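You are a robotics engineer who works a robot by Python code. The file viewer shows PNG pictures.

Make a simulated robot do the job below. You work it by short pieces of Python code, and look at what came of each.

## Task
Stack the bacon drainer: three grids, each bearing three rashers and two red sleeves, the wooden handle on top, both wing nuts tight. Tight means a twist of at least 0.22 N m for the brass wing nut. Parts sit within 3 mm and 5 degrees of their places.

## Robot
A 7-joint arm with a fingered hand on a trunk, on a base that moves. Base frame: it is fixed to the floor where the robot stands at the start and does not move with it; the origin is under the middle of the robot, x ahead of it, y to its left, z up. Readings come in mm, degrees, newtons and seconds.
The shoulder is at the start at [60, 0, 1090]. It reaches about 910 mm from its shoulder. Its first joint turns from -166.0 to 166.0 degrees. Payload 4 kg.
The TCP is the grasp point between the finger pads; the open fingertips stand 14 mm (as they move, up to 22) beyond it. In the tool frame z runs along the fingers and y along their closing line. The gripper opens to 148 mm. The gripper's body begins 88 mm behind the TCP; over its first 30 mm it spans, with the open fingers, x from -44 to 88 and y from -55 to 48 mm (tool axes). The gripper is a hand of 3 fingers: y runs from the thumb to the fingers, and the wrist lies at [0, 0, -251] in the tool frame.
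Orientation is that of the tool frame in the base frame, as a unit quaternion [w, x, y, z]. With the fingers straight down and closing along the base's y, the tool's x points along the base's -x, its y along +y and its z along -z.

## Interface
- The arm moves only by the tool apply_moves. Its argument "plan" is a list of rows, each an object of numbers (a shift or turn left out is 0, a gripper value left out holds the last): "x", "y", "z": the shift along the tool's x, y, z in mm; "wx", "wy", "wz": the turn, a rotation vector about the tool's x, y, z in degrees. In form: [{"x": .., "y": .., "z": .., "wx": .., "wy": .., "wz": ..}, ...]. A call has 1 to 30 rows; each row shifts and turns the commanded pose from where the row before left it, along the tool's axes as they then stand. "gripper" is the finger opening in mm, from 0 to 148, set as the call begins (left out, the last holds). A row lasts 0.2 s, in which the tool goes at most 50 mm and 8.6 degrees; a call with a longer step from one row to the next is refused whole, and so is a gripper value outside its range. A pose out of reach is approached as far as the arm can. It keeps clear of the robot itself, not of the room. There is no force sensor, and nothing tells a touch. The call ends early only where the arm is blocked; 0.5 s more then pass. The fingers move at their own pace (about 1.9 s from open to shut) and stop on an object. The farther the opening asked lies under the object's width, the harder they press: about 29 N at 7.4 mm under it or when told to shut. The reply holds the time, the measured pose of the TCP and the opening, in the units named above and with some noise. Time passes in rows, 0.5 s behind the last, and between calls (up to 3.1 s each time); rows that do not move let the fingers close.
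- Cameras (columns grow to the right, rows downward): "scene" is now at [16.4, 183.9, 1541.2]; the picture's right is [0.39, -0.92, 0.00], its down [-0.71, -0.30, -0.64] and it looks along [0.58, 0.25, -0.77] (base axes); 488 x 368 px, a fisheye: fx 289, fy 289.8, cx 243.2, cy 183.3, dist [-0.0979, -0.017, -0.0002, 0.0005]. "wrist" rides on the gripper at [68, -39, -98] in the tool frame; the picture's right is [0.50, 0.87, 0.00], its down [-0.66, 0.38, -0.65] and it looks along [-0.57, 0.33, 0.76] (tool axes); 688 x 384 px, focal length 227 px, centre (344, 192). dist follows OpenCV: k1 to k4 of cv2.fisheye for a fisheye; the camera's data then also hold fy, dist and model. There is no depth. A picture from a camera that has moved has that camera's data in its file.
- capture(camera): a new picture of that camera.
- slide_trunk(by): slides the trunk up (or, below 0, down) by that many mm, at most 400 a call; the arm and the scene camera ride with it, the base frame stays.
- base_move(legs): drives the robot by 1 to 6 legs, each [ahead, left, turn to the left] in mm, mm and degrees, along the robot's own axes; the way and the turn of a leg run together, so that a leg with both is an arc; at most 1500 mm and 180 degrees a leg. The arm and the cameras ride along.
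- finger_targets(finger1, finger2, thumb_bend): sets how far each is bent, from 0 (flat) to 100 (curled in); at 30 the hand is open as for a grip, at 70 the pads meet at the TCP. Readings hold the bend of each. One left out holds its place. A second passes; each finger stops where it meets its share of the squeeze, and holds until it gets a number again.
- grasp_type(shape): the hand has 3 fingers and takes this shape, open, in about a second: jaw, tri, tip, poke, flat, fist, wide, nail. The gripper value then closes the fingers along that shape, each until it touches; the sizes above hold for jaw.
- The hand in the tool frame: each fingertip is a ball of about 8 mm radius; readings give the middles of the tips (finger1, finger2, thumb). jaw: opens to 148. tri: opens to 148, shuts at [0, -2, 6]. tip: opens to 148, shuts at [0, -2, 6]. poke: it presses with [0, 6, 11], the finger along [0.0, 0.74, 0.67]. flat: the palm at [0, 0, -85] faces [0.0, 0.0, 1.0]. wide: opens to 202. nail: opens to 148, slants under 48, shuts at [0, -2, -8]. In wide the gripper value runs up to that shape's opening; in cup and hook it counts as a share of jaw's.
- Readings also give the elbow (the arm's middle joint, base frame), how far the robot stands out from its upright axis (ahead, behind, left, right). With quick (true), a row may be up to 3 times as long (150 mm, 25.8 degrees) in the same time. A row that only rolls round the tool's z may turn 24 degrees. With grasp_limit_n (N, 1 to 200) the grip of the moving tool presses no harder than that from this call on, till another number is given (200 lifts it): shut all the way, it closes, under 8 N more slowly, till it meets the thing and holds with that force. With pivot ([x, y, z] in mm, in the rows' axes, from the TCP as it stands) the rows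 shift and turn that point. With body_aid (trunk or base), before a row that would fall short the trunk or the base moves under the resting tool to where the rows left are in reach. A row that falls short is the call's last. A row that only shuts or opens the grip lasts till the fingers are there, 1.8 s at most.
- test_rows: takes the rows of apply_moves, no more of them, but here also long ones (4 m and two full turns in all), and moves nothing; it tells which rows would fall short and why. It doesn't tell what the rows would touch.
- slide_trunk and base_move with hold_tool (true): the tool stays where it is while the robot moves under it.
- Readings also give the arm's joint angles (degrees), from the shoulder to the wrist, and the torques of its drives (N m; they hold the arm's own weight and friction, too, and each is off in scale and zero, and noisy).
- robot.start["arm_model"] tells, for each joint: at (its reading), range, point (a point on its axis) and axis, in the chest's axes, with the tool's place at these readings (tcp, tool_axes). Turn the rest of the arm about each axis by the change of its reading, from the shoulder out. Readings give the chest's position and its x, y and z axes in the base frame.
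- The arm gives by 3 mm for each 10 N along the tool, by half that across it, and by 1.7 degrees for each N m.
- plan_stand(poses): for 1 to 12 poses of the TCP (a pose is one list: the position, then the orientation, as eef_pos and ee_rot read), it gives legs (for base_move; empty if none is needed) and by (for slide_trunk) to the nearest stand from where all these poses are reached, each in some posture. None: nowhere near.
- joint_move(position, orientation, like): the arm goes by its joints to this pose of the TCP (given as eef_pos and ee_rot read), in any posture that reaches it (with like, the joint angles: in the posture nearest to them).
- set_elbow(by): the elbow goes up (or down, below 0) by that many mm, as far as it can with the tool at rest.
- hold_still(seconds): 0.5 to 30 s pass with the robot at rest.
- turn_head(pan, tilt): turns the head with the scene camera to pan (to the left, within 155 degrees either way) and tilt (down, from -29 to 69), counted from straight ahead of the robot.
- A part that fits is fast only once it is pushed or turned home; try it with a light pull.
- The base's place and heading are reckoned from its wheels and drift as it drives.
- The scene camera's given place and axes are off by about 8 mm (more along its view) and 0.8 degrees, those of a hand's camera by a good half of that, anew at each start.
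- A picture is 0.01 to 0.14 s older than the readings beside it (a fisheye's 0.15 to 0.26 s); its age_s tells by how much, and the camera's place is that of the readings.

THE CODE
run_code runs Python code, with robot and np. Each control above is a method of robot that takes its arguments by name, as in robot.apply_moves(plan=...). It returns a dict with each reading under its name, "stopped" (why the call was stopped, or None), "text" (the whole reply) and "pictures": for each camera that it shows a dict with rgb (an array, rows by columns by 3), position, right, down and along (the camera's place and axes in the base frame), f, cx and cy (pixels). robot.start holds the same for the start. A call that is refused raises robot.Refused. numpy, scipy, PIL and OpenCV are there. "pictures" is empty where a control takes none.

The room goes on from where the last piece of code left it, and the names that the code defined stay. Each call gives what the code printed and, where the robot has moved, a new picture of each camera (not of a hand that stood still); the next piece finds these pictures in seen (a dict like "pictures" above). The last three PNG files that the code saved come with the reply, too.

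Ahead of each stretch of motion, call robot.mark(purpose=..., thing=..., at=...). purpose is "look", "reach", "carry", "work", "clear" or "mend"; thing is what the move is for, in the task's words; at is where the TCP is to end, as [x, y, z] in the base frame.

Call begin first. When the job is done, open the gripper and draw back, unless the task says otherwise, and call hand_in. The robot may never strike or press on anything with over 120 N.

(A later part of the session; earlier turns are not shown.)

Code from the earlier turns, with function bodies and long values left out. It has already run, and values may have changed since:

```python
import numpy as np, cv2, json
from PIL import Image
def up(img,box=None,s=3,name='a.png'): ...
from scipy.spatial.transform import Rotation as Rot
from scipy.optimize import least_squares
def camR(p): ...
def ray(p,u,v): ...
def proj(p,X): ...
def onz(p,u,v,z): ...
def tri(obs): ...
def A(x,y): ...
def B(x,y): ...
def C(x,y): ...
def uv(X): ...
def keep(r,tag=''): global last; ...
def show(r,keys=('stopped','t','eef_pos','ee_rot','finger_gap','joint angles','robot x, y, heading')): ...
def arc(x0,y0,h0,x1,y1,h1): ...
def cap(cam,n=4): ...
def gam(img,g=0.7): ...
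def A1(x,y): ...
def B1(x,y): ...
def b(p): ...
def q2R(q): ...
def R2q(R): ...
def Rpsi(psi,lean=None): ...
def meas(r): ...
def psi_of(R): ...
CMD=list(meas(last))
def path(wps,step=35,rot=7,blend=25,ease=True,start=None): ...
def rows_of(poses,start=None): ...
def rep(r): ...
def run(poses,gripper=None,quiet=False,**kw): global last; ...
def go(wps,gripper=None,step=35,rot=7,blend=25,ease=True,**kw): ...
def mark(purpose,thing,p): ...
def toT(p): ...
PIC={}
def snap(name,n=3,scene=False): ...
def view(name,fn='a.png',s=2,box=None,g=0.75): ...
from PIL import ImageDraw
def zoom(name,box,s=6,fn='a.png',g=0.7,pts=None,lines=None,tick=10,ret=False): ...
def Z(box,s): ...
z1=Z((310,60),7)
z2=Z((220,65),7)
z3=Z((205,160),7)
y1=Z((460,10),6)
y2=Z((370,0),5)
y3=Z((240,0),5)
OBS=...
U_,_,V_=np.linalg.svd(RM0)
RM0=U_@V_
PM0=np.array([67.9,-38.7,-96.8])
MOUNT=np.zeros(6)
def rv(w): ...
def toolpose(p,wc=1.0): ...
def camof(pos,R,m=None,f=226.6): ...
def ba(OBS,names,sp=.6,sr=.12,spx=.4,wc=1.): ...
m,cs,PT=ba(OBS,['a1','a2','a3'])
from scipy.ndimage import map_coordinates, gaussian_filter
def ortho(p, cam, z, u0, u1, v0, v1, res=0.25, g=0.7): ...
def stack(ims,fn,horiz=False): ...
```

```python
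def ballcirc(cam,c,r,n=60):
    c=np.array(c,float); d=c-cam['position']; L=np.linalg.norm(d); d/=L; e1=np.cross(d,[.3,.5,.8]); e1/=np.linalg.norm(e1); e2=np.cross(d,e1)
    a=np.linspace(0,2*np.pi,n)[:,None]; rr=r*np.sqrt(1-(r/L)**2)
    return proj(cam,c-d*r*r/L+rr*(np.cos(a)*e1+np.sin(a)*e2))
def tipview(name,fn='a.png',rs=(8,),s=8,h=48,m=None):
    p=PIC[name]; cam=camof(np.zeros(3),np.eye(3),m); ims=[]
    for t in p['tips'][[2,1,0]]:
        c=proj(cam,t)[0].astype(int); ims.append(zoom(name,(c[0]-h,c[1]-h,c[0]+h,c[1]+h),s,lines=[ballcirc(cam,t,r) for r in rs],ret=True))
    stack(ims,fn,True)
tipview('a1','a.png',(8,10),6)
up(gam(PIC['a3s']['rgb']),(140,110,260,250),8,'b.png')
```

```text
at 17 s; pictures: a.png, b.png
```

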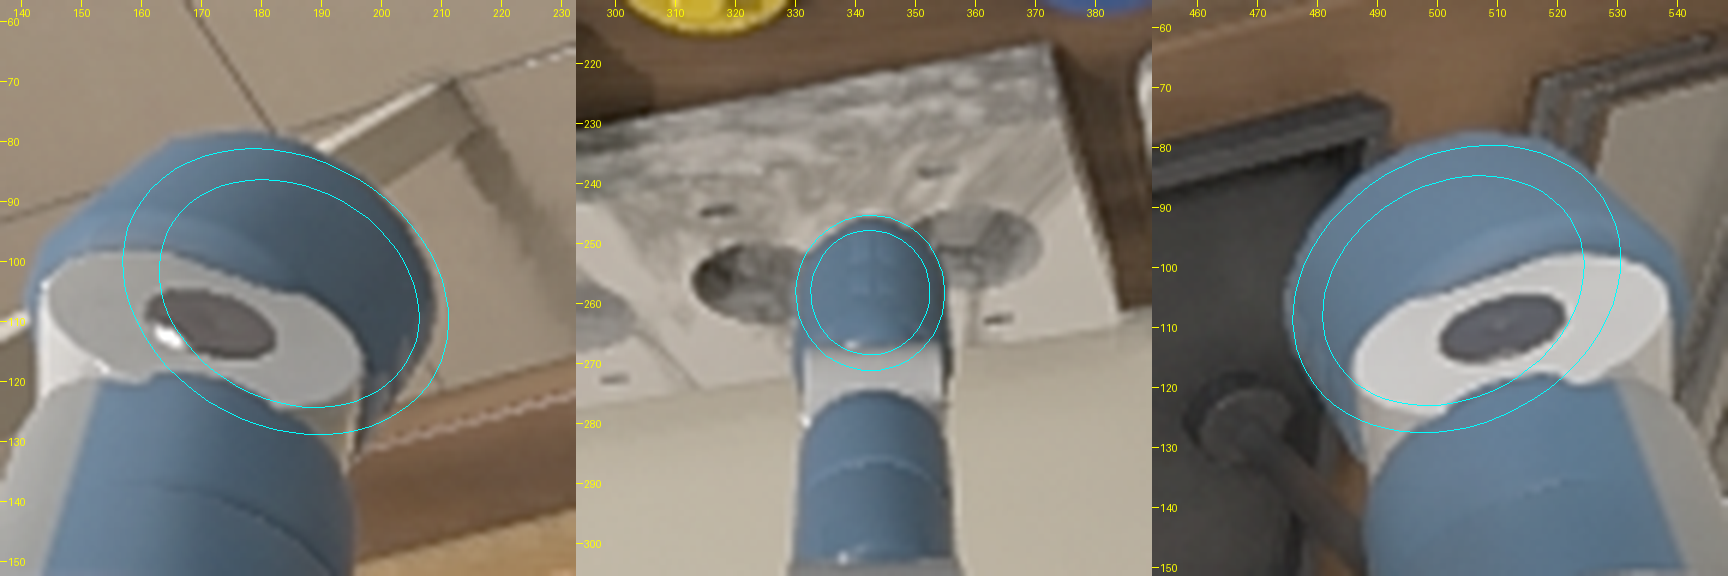

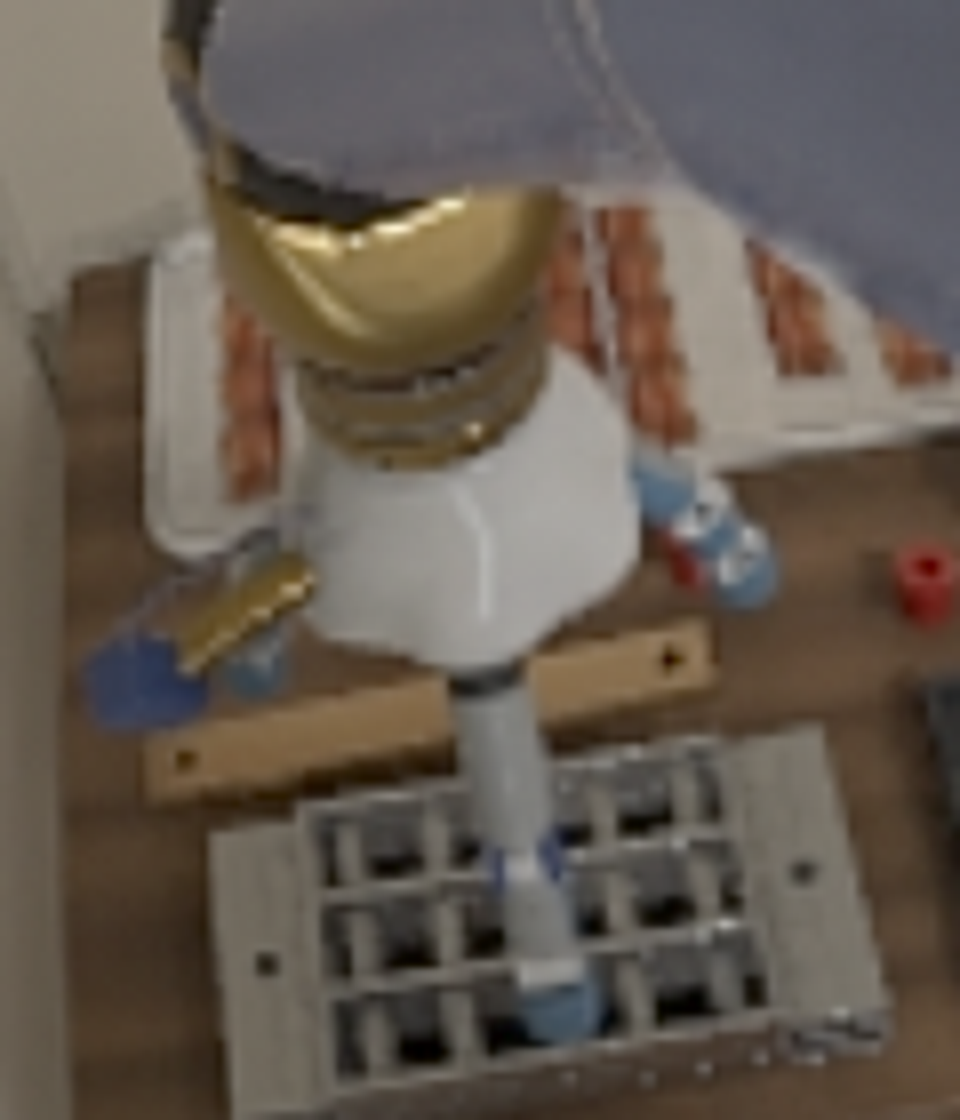

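```python
def seg(a,b_,d=2.):
    a=np.array(a,float);b_=np.array(b_,float);n=max(2,int(np.linalg.norm(b_-a)/d)); t=(np.arange(n)+.5)[:,None]/n
    return a+(b_-a)*t,np.tile((b_-a)/np.linalg.norm(b_-a),(n,1))
def circ(c,r,n=24,a0=0,a1=360):
    a=np.radians(a0+(np.arange(n)+.5)*(a1-a0)/n); return np.array(c,float)+r*np.c_[np.cos(a),np.sin(a),0*a],np.c_[-np.sin(a),np.cos(a),0*a]
def cat(L): return np.vstack([l[0] for l in L]),np.vstack([l[1] for l in L])
def rect(x0,x1,y0,y1,z,d=2.,sides='abcd',mg=1.5):
    # counter-clockwise: inside is to the left of the tangent
    L=[]
    if 'a' in sides:L.append(seg((x0+mg,y0,z),(x1-mg,y0,z),d))
    if 'b' in sides:L.append(seg((x1,y0+mg,z),(x1,y1-mg,z),d))
    if 'c' in sides:L.append(seg((x1-mg,y1,z),(x0+mg,y1,z),d))
    if 'd' in sides:L.append(seg((x0,y1-mg,z),(x0,y0+mg,z),d))
    return L
def flip(L): return [(l[0],-l[1]) for l in L]
# grid in its own axes: x = u (across), y = v (along), z=0 bottom.  bright side to the left of the tangent
def gridmodel(bars=True):
    L=rect(-53,53,-72,72,12,sides='bd')
    for c in (-34,0,34): L+=flip(rect(c-15,c+15,-68,68,12))
    L+=rect(-53,53,73,104,4,sides='bcd')+rect(-53,53,-104,-73,4,sides='abd')
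    L+=flip([circ((0,88,4),5,40),circ((0,-88,4),5,40)])
    if bars:
        for y in (-56,-28,0,28,56):
            for c in (-34,0,34): L+=rect(c-8,c+8,y-4,y+4,4,sides='ac',mg=0,d=3)
    return cat(L)
GRID=gridmodel()
GBOX=[((-53,-72,0),(-49,72,12)),((49,-72,0),(53,72,12)),((-19,-72,0),(-15,72,12)),((15,-72,0),(19,72,12)),((-53,-72,0),(53,-68,12)),((-53,68,0),(53,72,12))]
GPLATE=[((-53,72,0),(53,104,4)),((-53,-104,0),(53,-72,4))]+[((-53,y-4,0),(53,y+4,4)) for y in (-56,-28,0,28,56)]
def hit(o,X,boxes,eps=.3):
    d=X-o; L=np.linalg.norm(d,axis=1); d=d/L[:,None]; h=np.zeros(len(X),bool)
    for lo,hi in boxes:
        t0=(np.array(lo)-o)/d;t1=(np.array(hi)-o)/d; a=np.minimum(t0,t1).max(1);c=np.maximum(t0,t1).min(1); h|=(a<c-eps)&(a<L-eps)&(c>0)
    return h
def fingermask(p,grow=3):
    cam=camof(np.zeros(3),np.eye(3)); M=np.zeros((384,688),np.uint8)
    for t in p['tips']:
        e=np.array([t[0],t[1],0.]);rr=np.linalg.norm(e);e/=rr
        J1=e*36+[0,0,-84]; L=np.linalg.norm(t-J1); out=np.cross(np.cross(t-J1,e),t-J1); out/=np.linalg.norm(out)
        h=np.sqrt(max(0,(104/2)**2-(L/2)**2))*.8
        for s in np.linspace(0,1,25):
            c=J1+(t-J1)*s+out*h*np.sin(np.pi*s**1.3); cv2.fillConvexPoly(M,np.round(ballcirc(cam,c,14.5-3.5*s,24)).astype(np.int32),1)
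    M[338:]=1
    return cv2.dilate(M,np.ones((2*grow+1,2*grow+1),np.uint8))>0
def grayof(p):
    if 'gray' not in p:
        g=p['rgb'].astype(float).mean(2); p['gray']=gaussian_filter(np.minimum(g,np.percentile(g,97)*1.15)**.8,.5); p['mask']=fingermask(p) if 'tips' in p else np.zeros(g.shape,bool)
    return p['gray']
def findedges(p,cam,X,T,rng,pol=1,thr=.9,img=None):
    g=grayof(p)
    if img is not None: g=img
    q=proj(cam,X); t=proj(cam,X+.2*T)-q; t/=np.linalg.norm(t,axis=1)[:,None]+1e-12; n=np.c_[t[:,1],-t[:,0]]   # n: to the left of the tangent, seen from above
    H,W=g.shape; ok=(q[:,0]>3)&(q[:,0]<W-4)&(q[:,1]>3)&(q[:,1]<H-4)&(((X-cam['position'])@cam['along'])>10)
    qi=np.clip(np.round(q).astype(int),0,[W-1,H-1]); ok&=~p['mask'][qi[:,1],qi[:,0]]
    ss=np.arange(-rng-.5,rng+.51,.125); prof=0
    for k in (-.7,0,.7):
        S=q[:,None]+ss[None,:,None]*n[:,None]+k*t[:,None]; prof=prof+map_coordinates(g,[S[...,1],S[...,0]],order=1,mode='nearest')/3
    d=prof[:,8:]-prof[:,:-8]; d=gaussian_filter(d,(0,2.5)); sc=ss[4:-4]
    pol=np.broadcast_to(pol,(len(X),))[:,None]; d=np.where(pol==0,abs(d),d*pol)
    j=d.argmax(1); mx=d.max(1); ok&=(j>0)&(j<len(sc)-1)&(mx>thr)
    return ok,q+sc[j][:,None]*n,n,mx
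def poseX(x,model,R0=np.eye(3)):
    R=rv(x[3:6])@R0; return model[0]@R.T+x[:3],model[1]@R.T
def fitgrid(views,x0,free=(0,1,2,3,4,5),model=None,rngs=(3,2,1.2,1),draw=None,sig=None,occ=None,boxes=None,verbose=True):
    model=GRID if model is None else model; boxes=GBOX if boxes is None else boxes
    x=np.array(x0,float); free=list(free)
    for rng in rngs:
        D=[]
        for p,cam in views:
            X,T=poseX(x,model); ok,e,n,mx=findedges(p,cam,X,T,rng)
            ok&=~hit(rv(x[3:6]).T@(cam['position']-x[:3]),model[0]+[0,0,.05],boxes)
            if occ: ok&=~occ(cam,X)
            D.append((cam,ok,e[ok],n[ok]))
        def res(y):
            xx=x.copy();xx[free]=y;X,_=poseX(xx,model)
            r=[((proj(c,X[ok])-e)*n).sum(1) for c,ok,e,n in D]
            if sig is not None: r.append(((xx-x0)/sig)[free])
            return np.concatenate(r)
        s=least_squares(res,x[free],loss='cauchy',f_scale=.35); x[free]=s.x
    if verbose: print('fit',np.round(x,2).tolist(),'n',[int(d[1].sum()) for d in D],'med %.2f'%np.median(abs(s.fun)))
    if draw:
        p,cam=views[-1]; X,_=poseX(x,model); q=proj(cam,X[D[-1][1]])
        box=(max(0,int(q[:,0].min())-12),max(0,int(q[:,1].min())-12),min(688,int(q[:,0].max())+12),min(384,int(q[:,1].max())+12))
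        zoom(p,box,max(2,min(7,1400//(box[2]-box[0]),1200//(box[3]-box[1]))),draw,pts=q)
    return x
g0=[577.4,590.3,880,0,0,-.7]
G=fitgrid([(PIC[n],cs[n]) for n in ('a1','a2','a3')],g0,draw='a.png')
for n in ('a1','a2','a3'): fitgrid([(PIC[n],cs[n])],G)
im=PIC['a3']['rgb'].copy(); im[PIC['a3']['mask']]//=2; up(gam(im),None,2,'b.png')
```

```text
fit [577.13, 590.37, 880.02, -0.29, 0.19, -0.69] n [609, 611, 772] med 0.14
fit [577.71, 591.07, 879.09, -0.15, 0.08, -0.72] n [610] med 0.12
fit [577.49, 590.56, 879.6, -0.24, 0.16, -0.67] n [611] med 0.13
fit [576.85, 590.41, 880.32, -0.09, 0.13, -0.7] n [823] med 0.24
at 17 s; pictures: a.png, b.png
```

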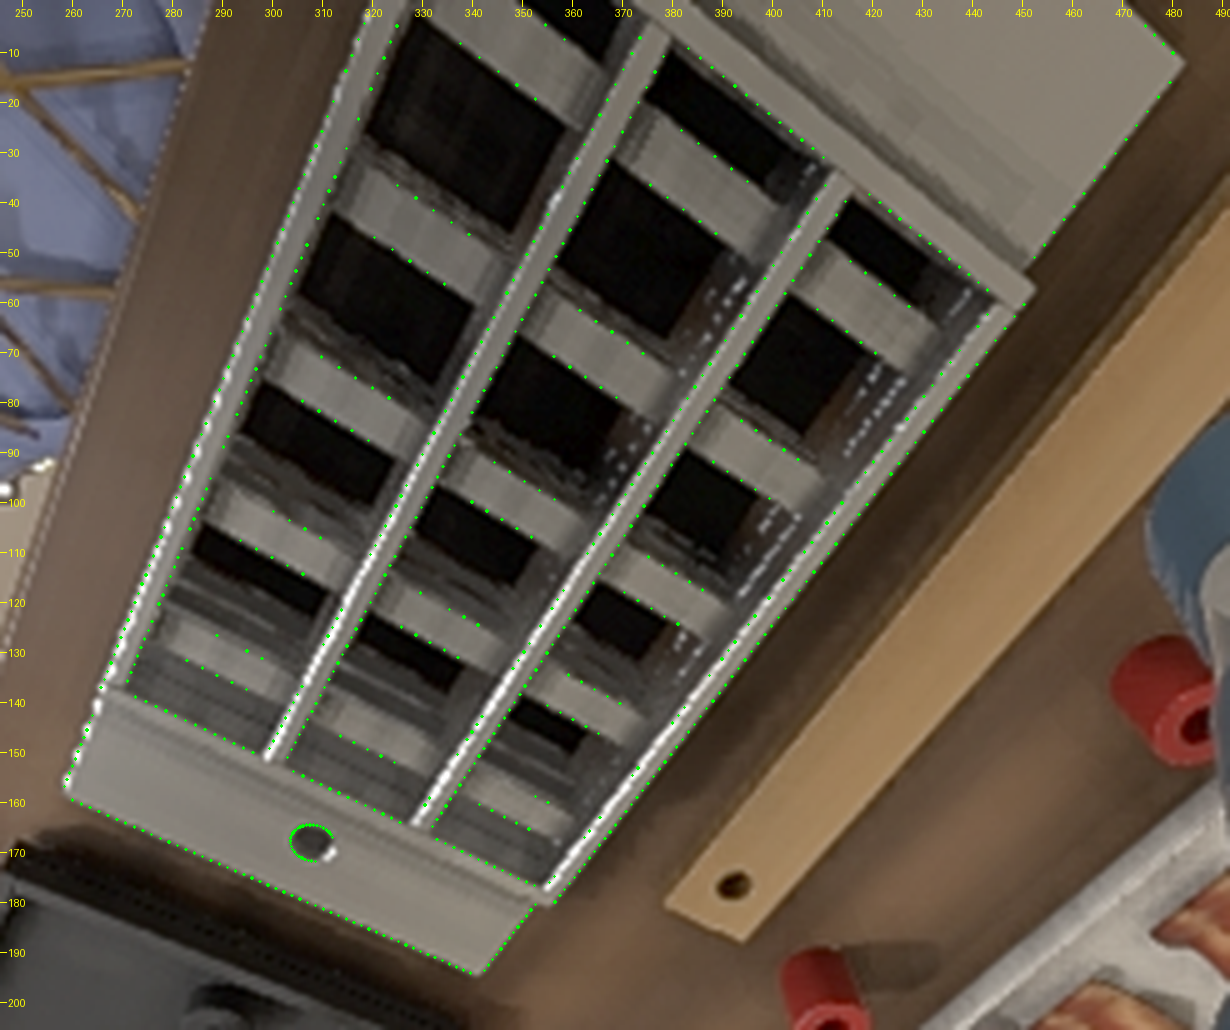

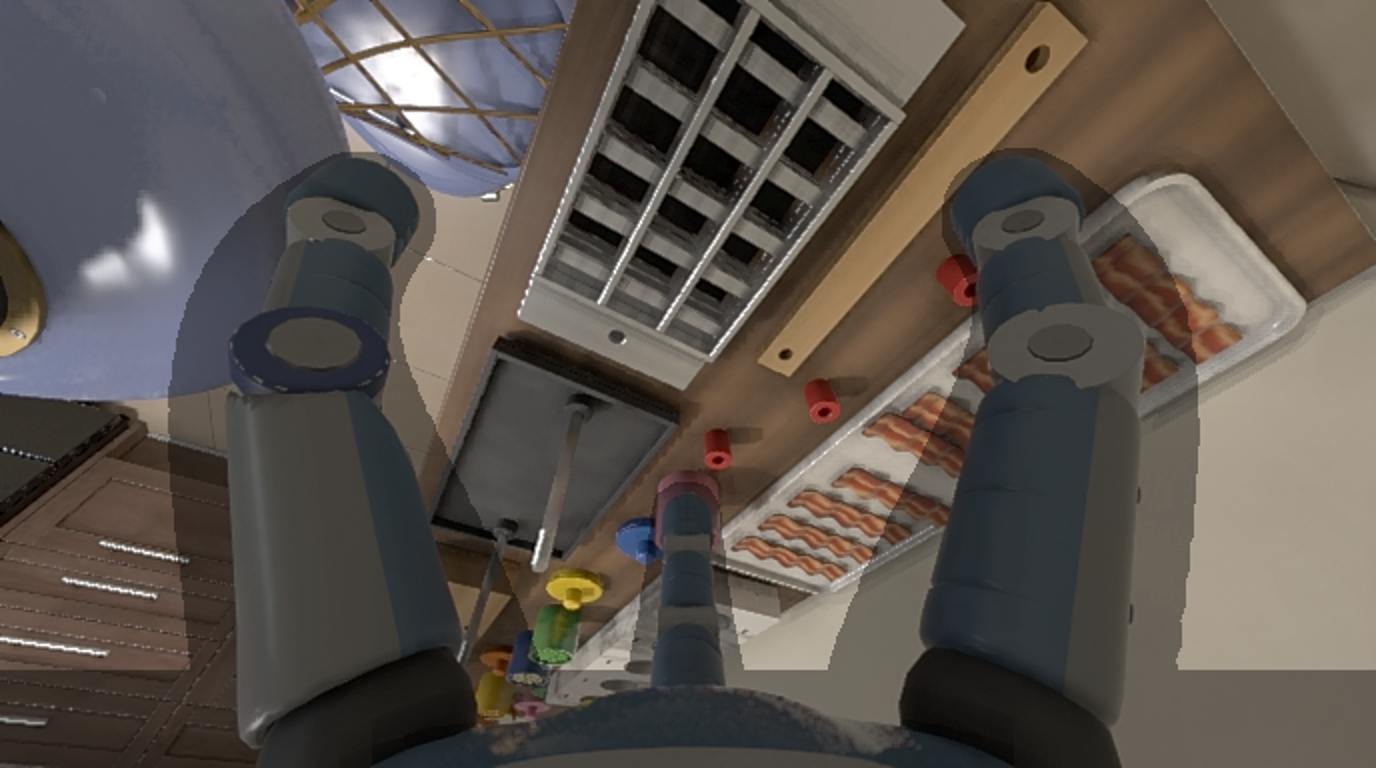

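```python
def inG(G,p): return np.array(G[:3])+rv([0,0,G[5]])@np.array(p,float)
pg=inG(G,(32.4,-14,46));print(pg)
mark('reach','grid',inG(G,(32.4,-14,20.5)))
r=go([(pg+[0,0,25],G[5]),(pg,G[5])],gripper=118,step=22); snap('g1a',3); print(r['fingertips'],r['bend'])
def camP(n,wc=1.): return camof(*toolpose(PIC[n],wc))
def camC(n): return camof(*PIC[n]['cmd'])
x=fitgrid([(PIC['g1a'],camC('g1a'))],G,rngs=(4,3,2,1.2,1),draw='a.png'); x=fitgrid([(PIC['g1a'],camP('g1a'))],x)
view('g1a','b.png')
```

```text
[609.4 576.  926. ]
t 18.7 stop None pos [611.3 574.1 927.4] err [ 1.9 -1.9  1.4] psi -0.9 rerr [-0.29, -0.19, -0.18] gap 117.0 q [-38.3, 19.0, -17.4, 120.9, 8.2, 41.2, 16.1]
[[56.8, 32.7, 6.0], [-57.2, 32.7, 6.0], [-0.6, -67.3, 6.0]] [38.0, 38.0, 39.0]
fit [576.2, 591.69, 879.52, -0.25, 0.26, -0.56] n [611] med 0.13
fit [577.15, 590.59, 880.51, -0.39, 0.18, -0.67] n [610] med 0.14
at 19 s; pictures: scene, wrist, a.png, b.png
```

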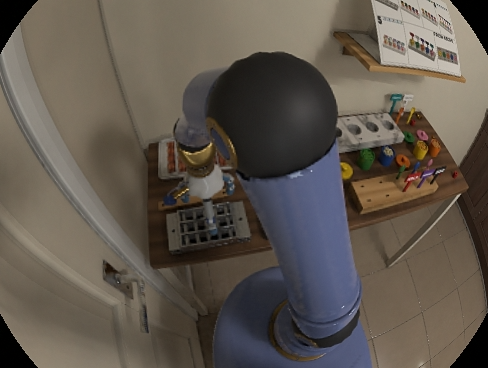

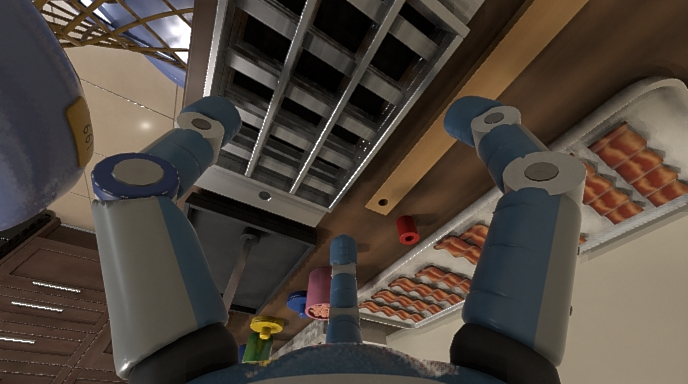

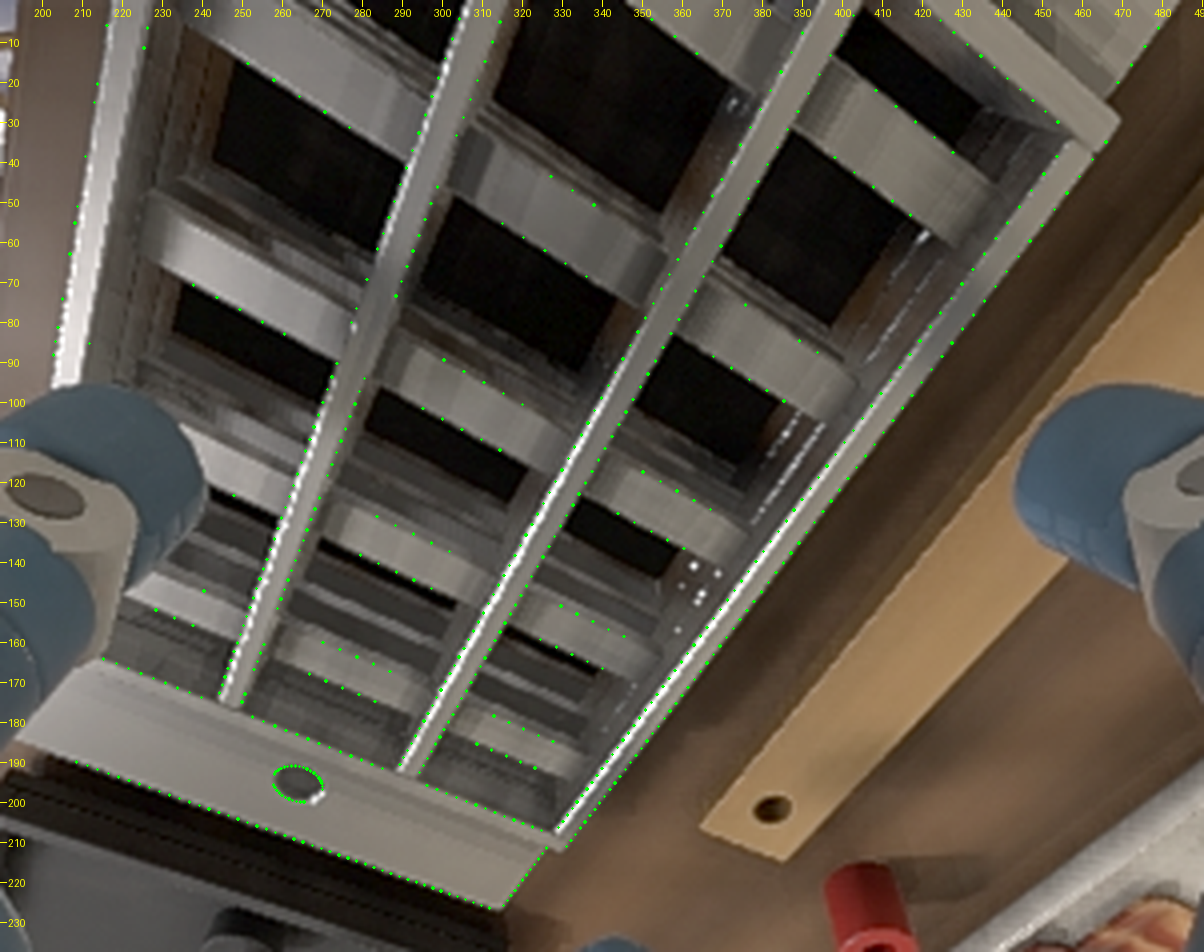

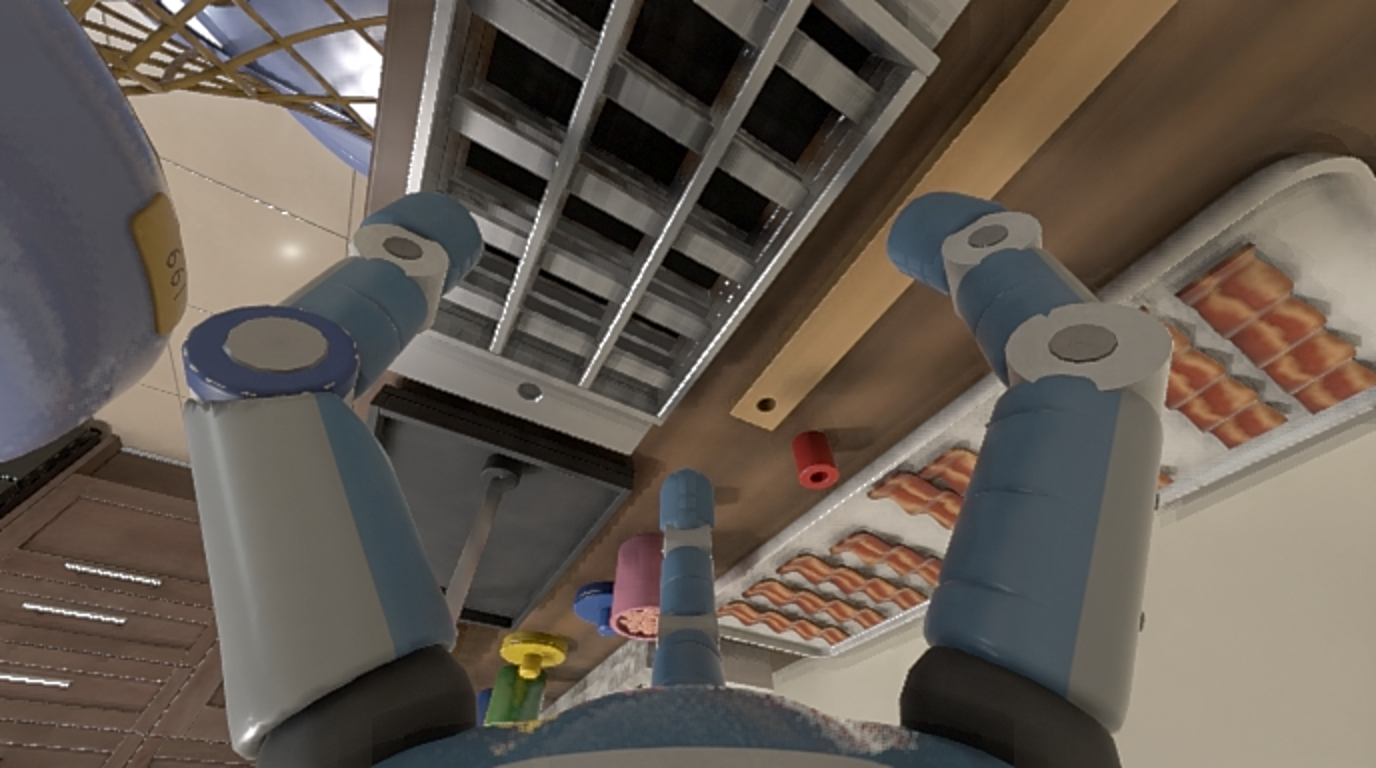

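```python
def campose(p):
    Rc=camR(p)@RM0.T; return p['position']-Rc@PM0,Rc
def rebase(names,apply=True):
    def res(x):
        r=[]
        for n in names:
            p=PIC[n];c,C=p['cmd']; c2=rv(x[3:])@(c-CMD[0])+CMD[0]+x[:3]; C2=rv(x[3:])@C
            for q,Q in (campose(p),(p['tcp'],p['R'])): r+=[(q-c2)/.6,np.degrees(Rot.from_matrix(Q@C2.T).as_rotvec())/.1]
        return np.concatenate(r)
    s=least_squares(res,np.zeros(6)); x=s.x; print('E',np.round(x,2).tolist()); print(np.round(s.fun.reshape(-1,6)*([.6]*3+[.1]*3),2).tolist())
    if apply:
        c0=CMD[0].copy()
        for n in PIC:
            if 'cmd' in PIC[n] and PIC[n].get('epoch',0)==EPOCH: c,C=PIC[n]['cmd']; PIC[n]['cmd']=(rv(x[3:])@(c-c0)+c0+x[:3],rv(x[3:])@C)
        CMD[0]=c0+x[:3];CMD[1]=rv(x[3:])@CMD[1]
EPOCH=0
rebase(['a1','a2','a3','g1a'])
for n in ('a1','a2','a3','g1a'): fitgrid([(PIC[n],camC(n))],G)
cam0=camof(np.zeros(3),np.eye(3))
for nm,uvp,xo in [('dist open',(171.8,110.5),9),('mid open',(156.5,171.5),11),('dist',(201,123.8),9),('mid',(138.5,171.5),11)]:
    o,d=ray(cam0,*uvp); print(nm,o+d*(xo-o[0])/d[0])
tipview('g1a','a.png',(8,10),6)
```

```text
E [1.47, -0.96, 0.53, -0.12, -0.09, -0.18]
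[[-0.17, 0.14, 0.21, 0.06, -0.09, -0.05], [0.85, -0.31, -0.35, 0.09, -0.16, -0.03], [0.45, 1.55, -1.14, -0.02, 0.08, 0.13], [-0.41, 0.91, 0.43, -0.04, 0.09, 0.06], [-0.3, -0.95, -0.84, 0.01, 0.11, -0.04], [-0.02, -0.1, -0.45, 0.12, 0.09, -0.17], [-0.88, -0.32, 1.29, -0.02, -0.01, 0.07], [0.48, -0.91, 0.85, -0.17, -0.09, 0.01]]
fit [576.49, 590.73, 878.23, -0.33, 0.14, -0.67] n [610] med 0.12
fit [578.34, 589.48, 880.19, -0.29, 0.03, -0.78] n [611] med 0.13
fit [577.4, 590.56, 881.09, -0.32, 0.01, -0.6] n [822] med 0.24
fit [577.79, 590.74, 879.96, -0.37, 0.18, -0.75] n [611] med 0.14
dist open [  9.  -77.2 -14.8]
mid open [ 11.  -64.7 -46.5]
dist [  9.  -67.1 -15. ]
mid [ 11.  -67.7 -48.6]
at 19 s; pictures: a.png
```

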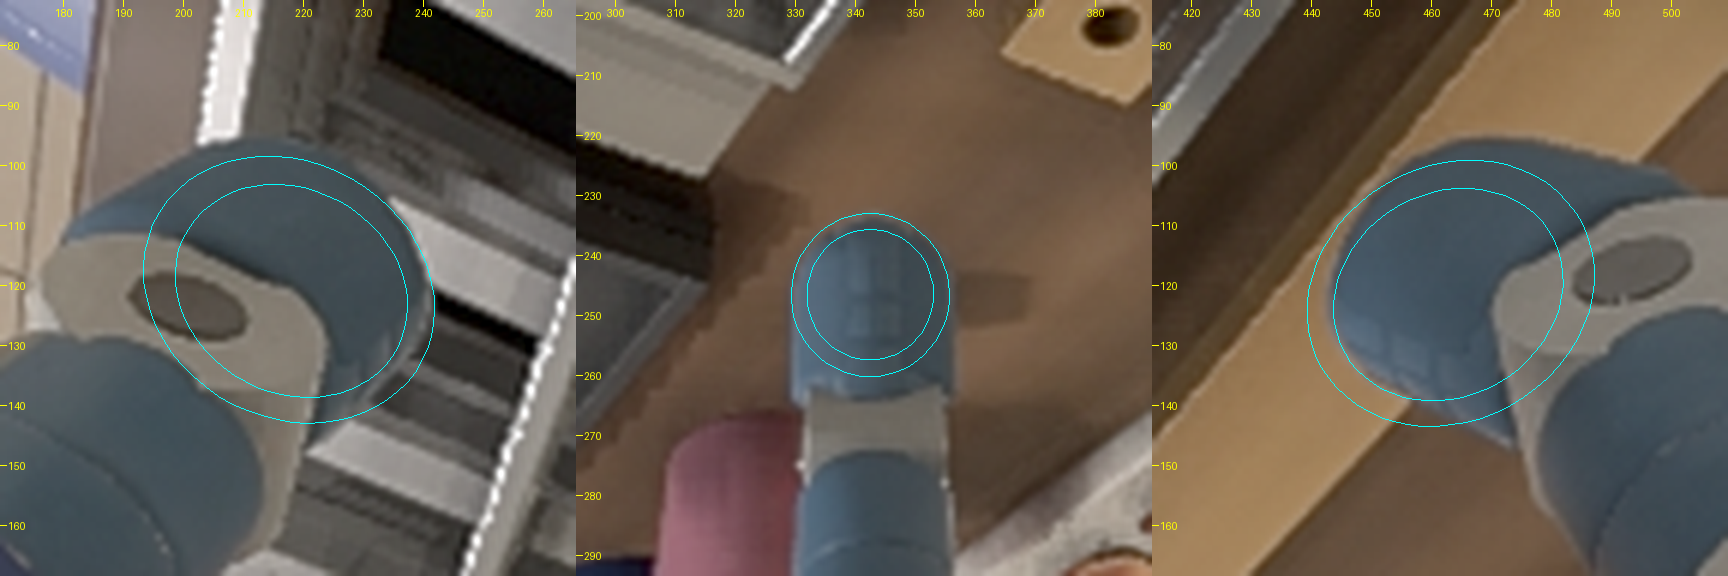

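```python
pg=inG(G,(32.6,-13.4,13.3))
r=go([(pg,G[5])],step=12); snap('g1b',3)
x=fitgrid([(PIC['g1b'],camC('g1b'))],G,rngs=(5,3,2,1.2,1)); x=fitgrid([(PIC['g1b'],camP('g1b'))],x)
def grip(g,lim=None,n=1):
    kw={} if lim is None else dict(grasp_limit_n=lim)
    r=run([(CMD[0].copy(),CMD[1])]*n,gripper=g,**kw); print('tips',r['fingertips'],r['bend']); return r
view('g1b','b.png')
assert abs(x[2]-880)<2.5 and np.hypot(*(x[:2]-G[:2]))<2
r=grip(88,25); snap('g1c',3); print(r['text'])
x=fitgrid([(PIC['g1c'],camP('g1c'))],x,rngs=(5,3,2,1.2,1),draw='a.png')
```

```text
t 20.0 stop None pos [609.7 575.9 893. ] err [ 0.1 -0.7 -0.3] psi -0.9 rerr [-0.29, -0.19, -0.18] gap 117.1 q [-37.0, 23.3, -15.8, 122.2, 10.3, 35.7, 14.6]
fit [577.46, 590.79, 880.37, -0.25, 0.06, -0.58] n [551] med 0.15
fit [577.52, 590.4, 880.26, -0.4, -0.04, -0.69] n [551] med 0.15
t 21.5 stop None pos [610.1 575.9 893.4] err [ 0.6 -0.7  0.1] psi -0.9 rerr [-0.23, -0.28, -0.18] gap 77.9 q [-37.1, 23.2, -15.9, 122.3, 10.3, 35.6, 14.6]
tips [[27.4, 22.6, 3.8], [-28.1, 22.1, 4.0], [-0.1, -58.7, 5.9]] [56.0, 55.0, 44.0]
t: 21.5
eef_pos: [333.9, 769.7, 893.4]
ee_rot: [0.003, 0.557, 0.831, 0.001]
finger_gap: 77.9
shape: jaw
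bend: [56.0, 55.0, 44.0]
fingertips: [[27.4, 22.6, 3.8], [-28.1, 22.1, 4.0], [-0.1, -58.7, 5.9]]
joint angles: [-37.1, 23.2, -15.9, 122.3, 10.3, 35.6, 14.6]
joint torques: [-0.46, -10.79, -0.57, -3.37, 0.05, 0.49, 0.04]
elbow: [161.0, 635.3, 1386.8]
joints allow a turn about the tool's z of: [200.0, -250.0]
trunk travel left (down, up): [-525.0, 65.0]
robot x, y, heading: [14.3, 473.3, 22.7]
stands out: [461.0, 329.0, 324.0, 297.0]
chest position: [15.5, 473.8, 1089.9]
chest axes: [[0.9211, 0.3893, -0.0001], [-0.3893, 0.9211, -0.0001], [0.0001, 0.0001, 1.0]]
head pan, tilt: [-12.0, 55.0]
fit [575.58, 590.23, 880.34, -0.39, -0.02, -0.84] n [477] med 0.14
at 21 s; pictures: scene, wrist, b.png, a.png
```

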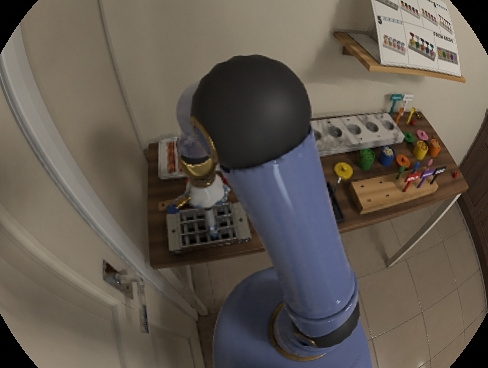

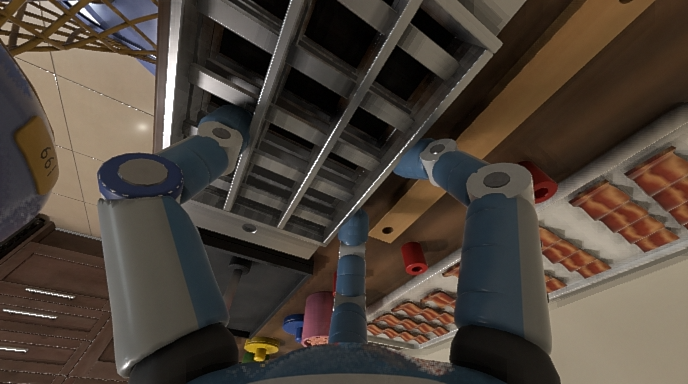

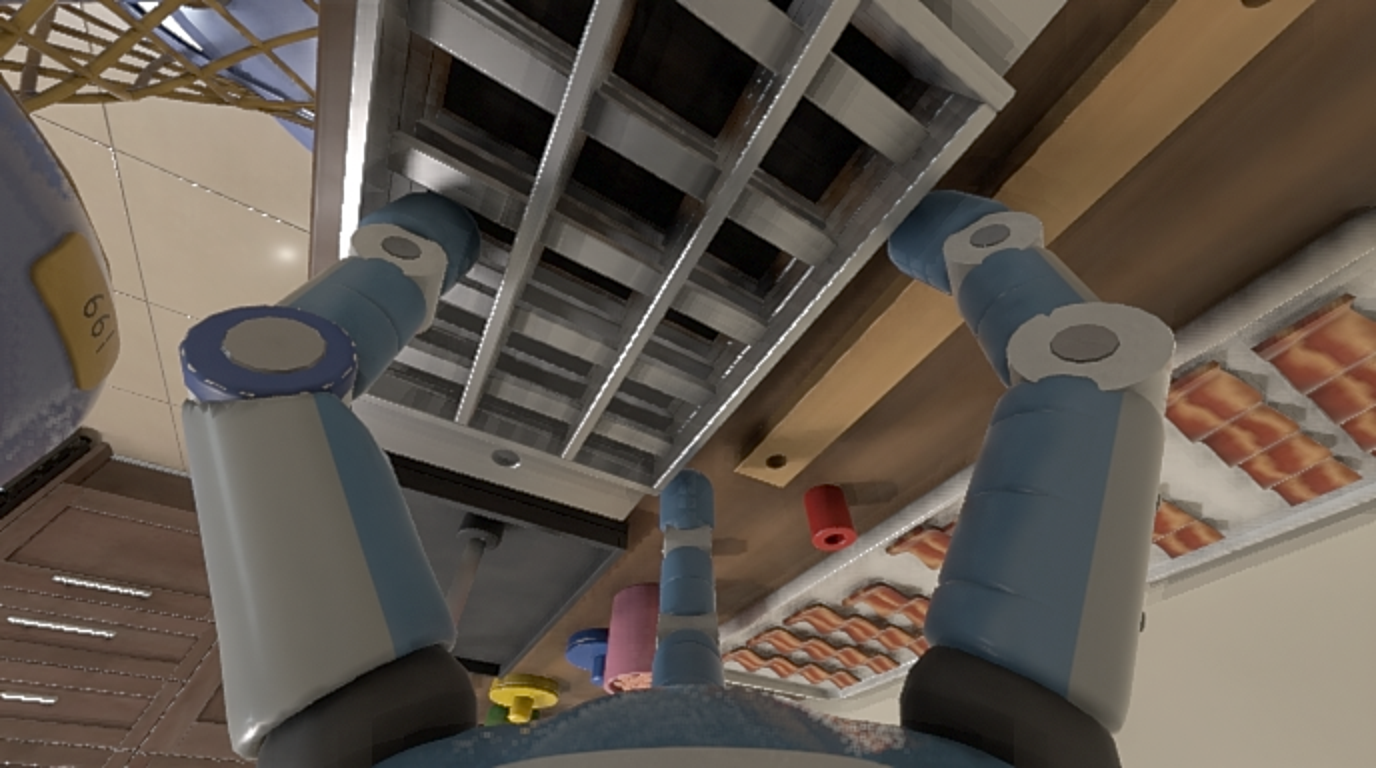

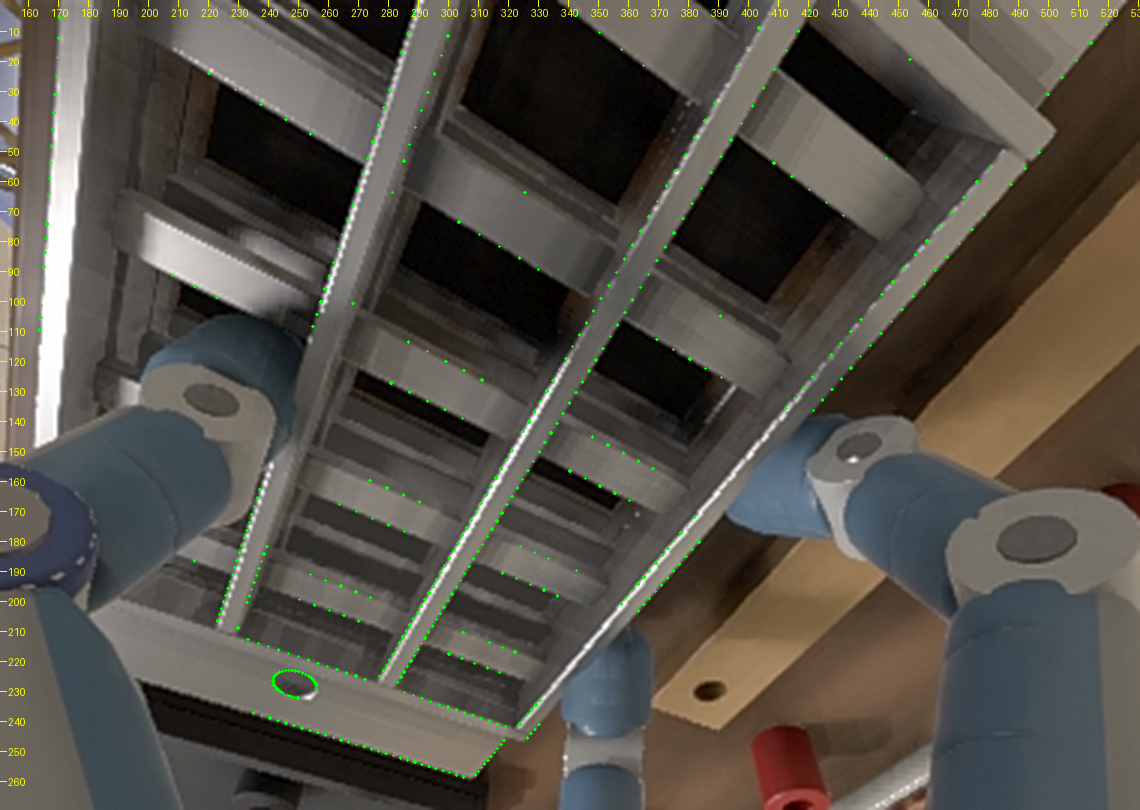

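```python
def T4(x):
    M=np.eye(4);M[:3,:3]=rv(x[3:6]);M[:3,3]=x[:3];return M
def x6(M): return np.r_[M[:3,3],np.degrees(Rot.from_matrix(M[:3,:3]).as_rotvec())]
def P4(p,R):
    M=np.eye(4);M[:3,:3]=R;M[:3,3]=p;return M
R00=Rpsi(0)
def camH(m=None): return camof(np.zeros(3),R00,m)   # hand frame: TCP at origin, axes u,v,z when psi=0
def inhand(n,x0,**kw): return fitgrid([(PIC[n],camH())],x0,**kw)
def tohand(n,x,pose=None):
    p,R=toolpose(PIC[n]) if pose is None else pose; return x6(np.linalg.inv(P4(p,R@R00.T))@T4(x))
H1=inhand('g1c',tohand('g1c',x))
mark('carry','grid',(611,325,889))
r=go([(CMD[0]+[0,0,22],None)],step=9); snap('g1d',3); print(r['fingertips'],r['joint torques'])
H1=inhand('g1d',H1,rngs=(6,4,3,2,1.2,1),draw='a.png')
tipview('g1d','b.png',(8,),6)
```

```text
fit [-34.53, 13.59, -13.08, -0.27, 0.16, -0.04] n [478] med 0.14
t 22.7 stop None pos [609.6 575.3 915.8] err [ 0.1 -1.3  0.5] psi -0.9 rerr [-0.23, -0.28, -0.18] gap 84.9 q [-37.9, 20.2, -16.7, 121.5, 8.6, 39.2, 16.0]
[[36.1, 24.5, 5.9], [-38.2, 25.9, 5.7], [-0.1, -58.7, 5.9]] [0.21, -10.89, -0.78, -5.55, 0.04, 0.15, 0.04]
fit [-33.81, 13.63, -13.82, -1.95, 1.28, 0.49] n [458] med 0.14
at 23 s; pictures: scene, wrist, a.png, b.png
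```

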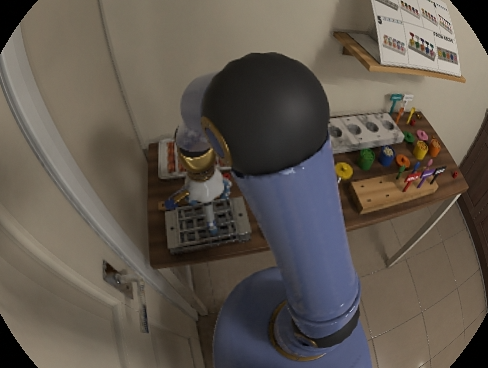

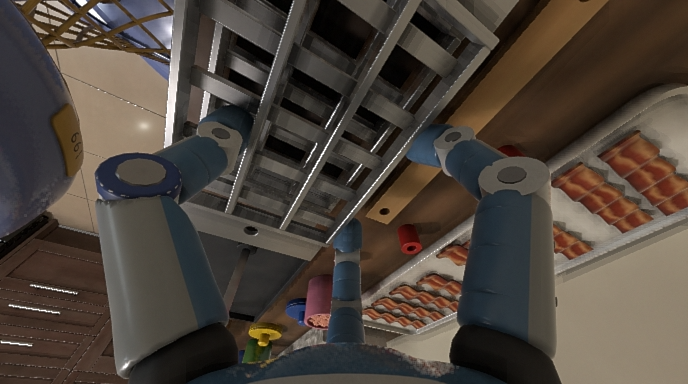

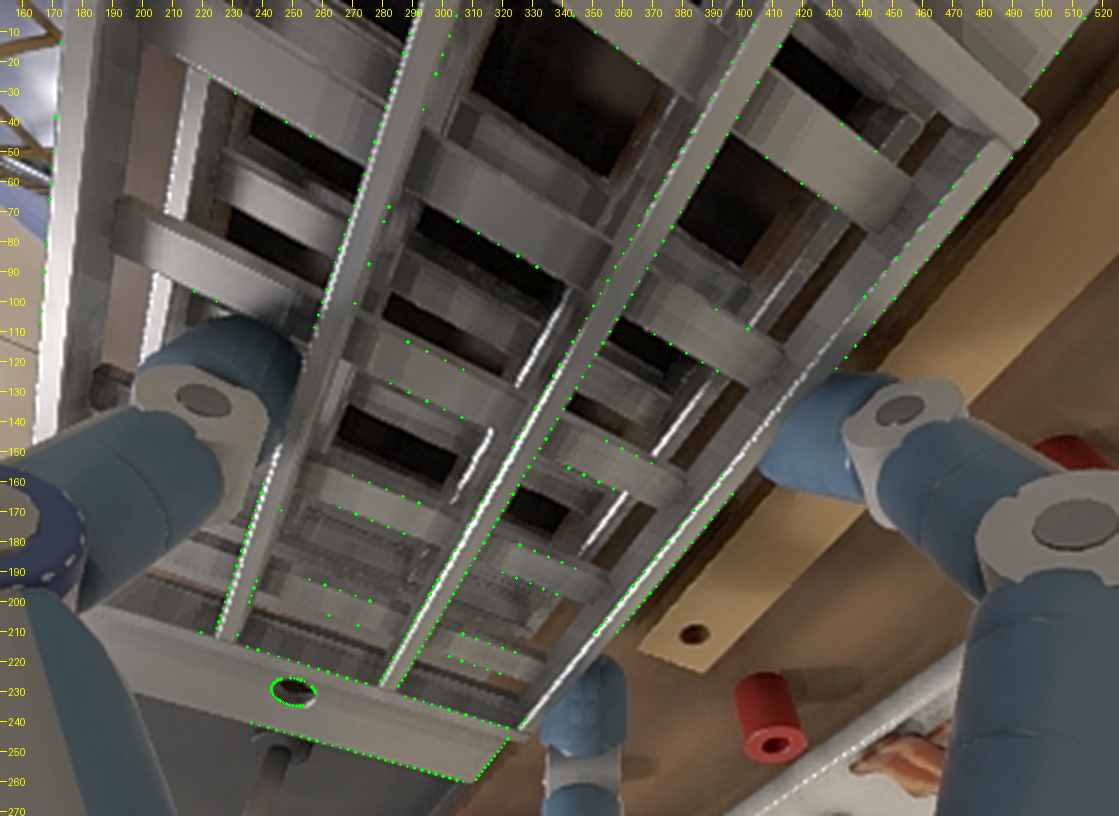

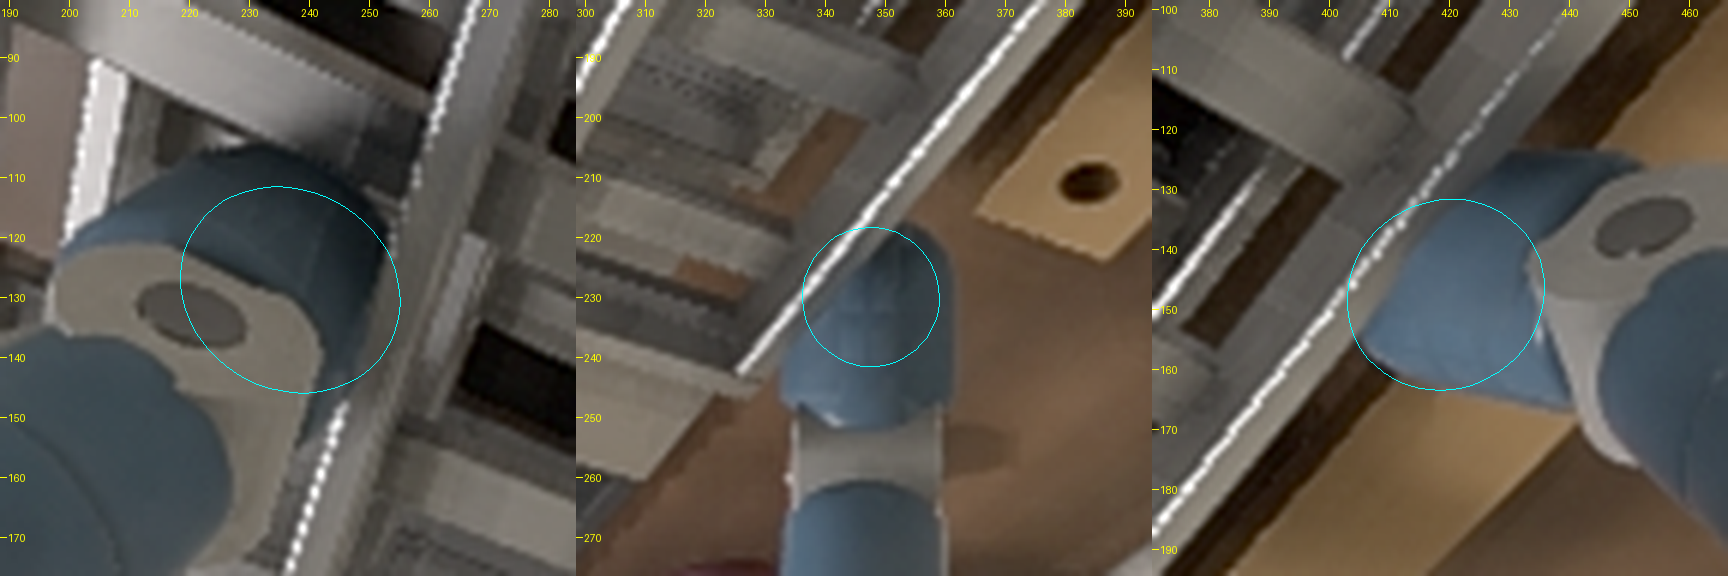

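```python
def handfor(Gx,H):
    M=T4(Gx)@np.linalg.inv(T4(H)); return M[:3,3],M[:3,:3]@R00
DR=np.array([579.2,338.25,855.5,0,0,-0.95])
def gat(dv,zb,du=0): return np.r_[inG(DR,(du,dv,0))[:2],zb,0,0,DR[5]]
w=[handfor(gat(235,985),H1),handfor(gat(190,1008),H1),handfor(gat(70,1003),H1)]
r=go(w,step=28); snap('g1e',4); print(r['fingertips'],r['joint torques'])
H1=inhand('g1e',H1,rngs=(6,4,3,2,1.2,1),draw='a.png')
view('g1e','b.png')
```

```text
t 25.3 stop None pos [ 614.4  392.4 1018.6] err [ 0.9 -0.9  1.5] psi -1.2 rerr [0.12, 0.04, 0.25] gap 85.6 q [-19.7, 5.4, -28.2, 119.7, 5.8, 54.8, -10.7]
[[37.5, 24.8, 6.7], [-38.5, 25.1, 5.3], [-0.1, -58.7, 5.9]] [-0.11, -7.89, -0.13, -6.53, 0.06, 0.03, 0.04]
fit [-33.64, 13.61, -14.43, -2.91, 1.42, 0.2] n [477] med 0.13
at 25 s; pictures: scene, wrist, a.png, b.png
```

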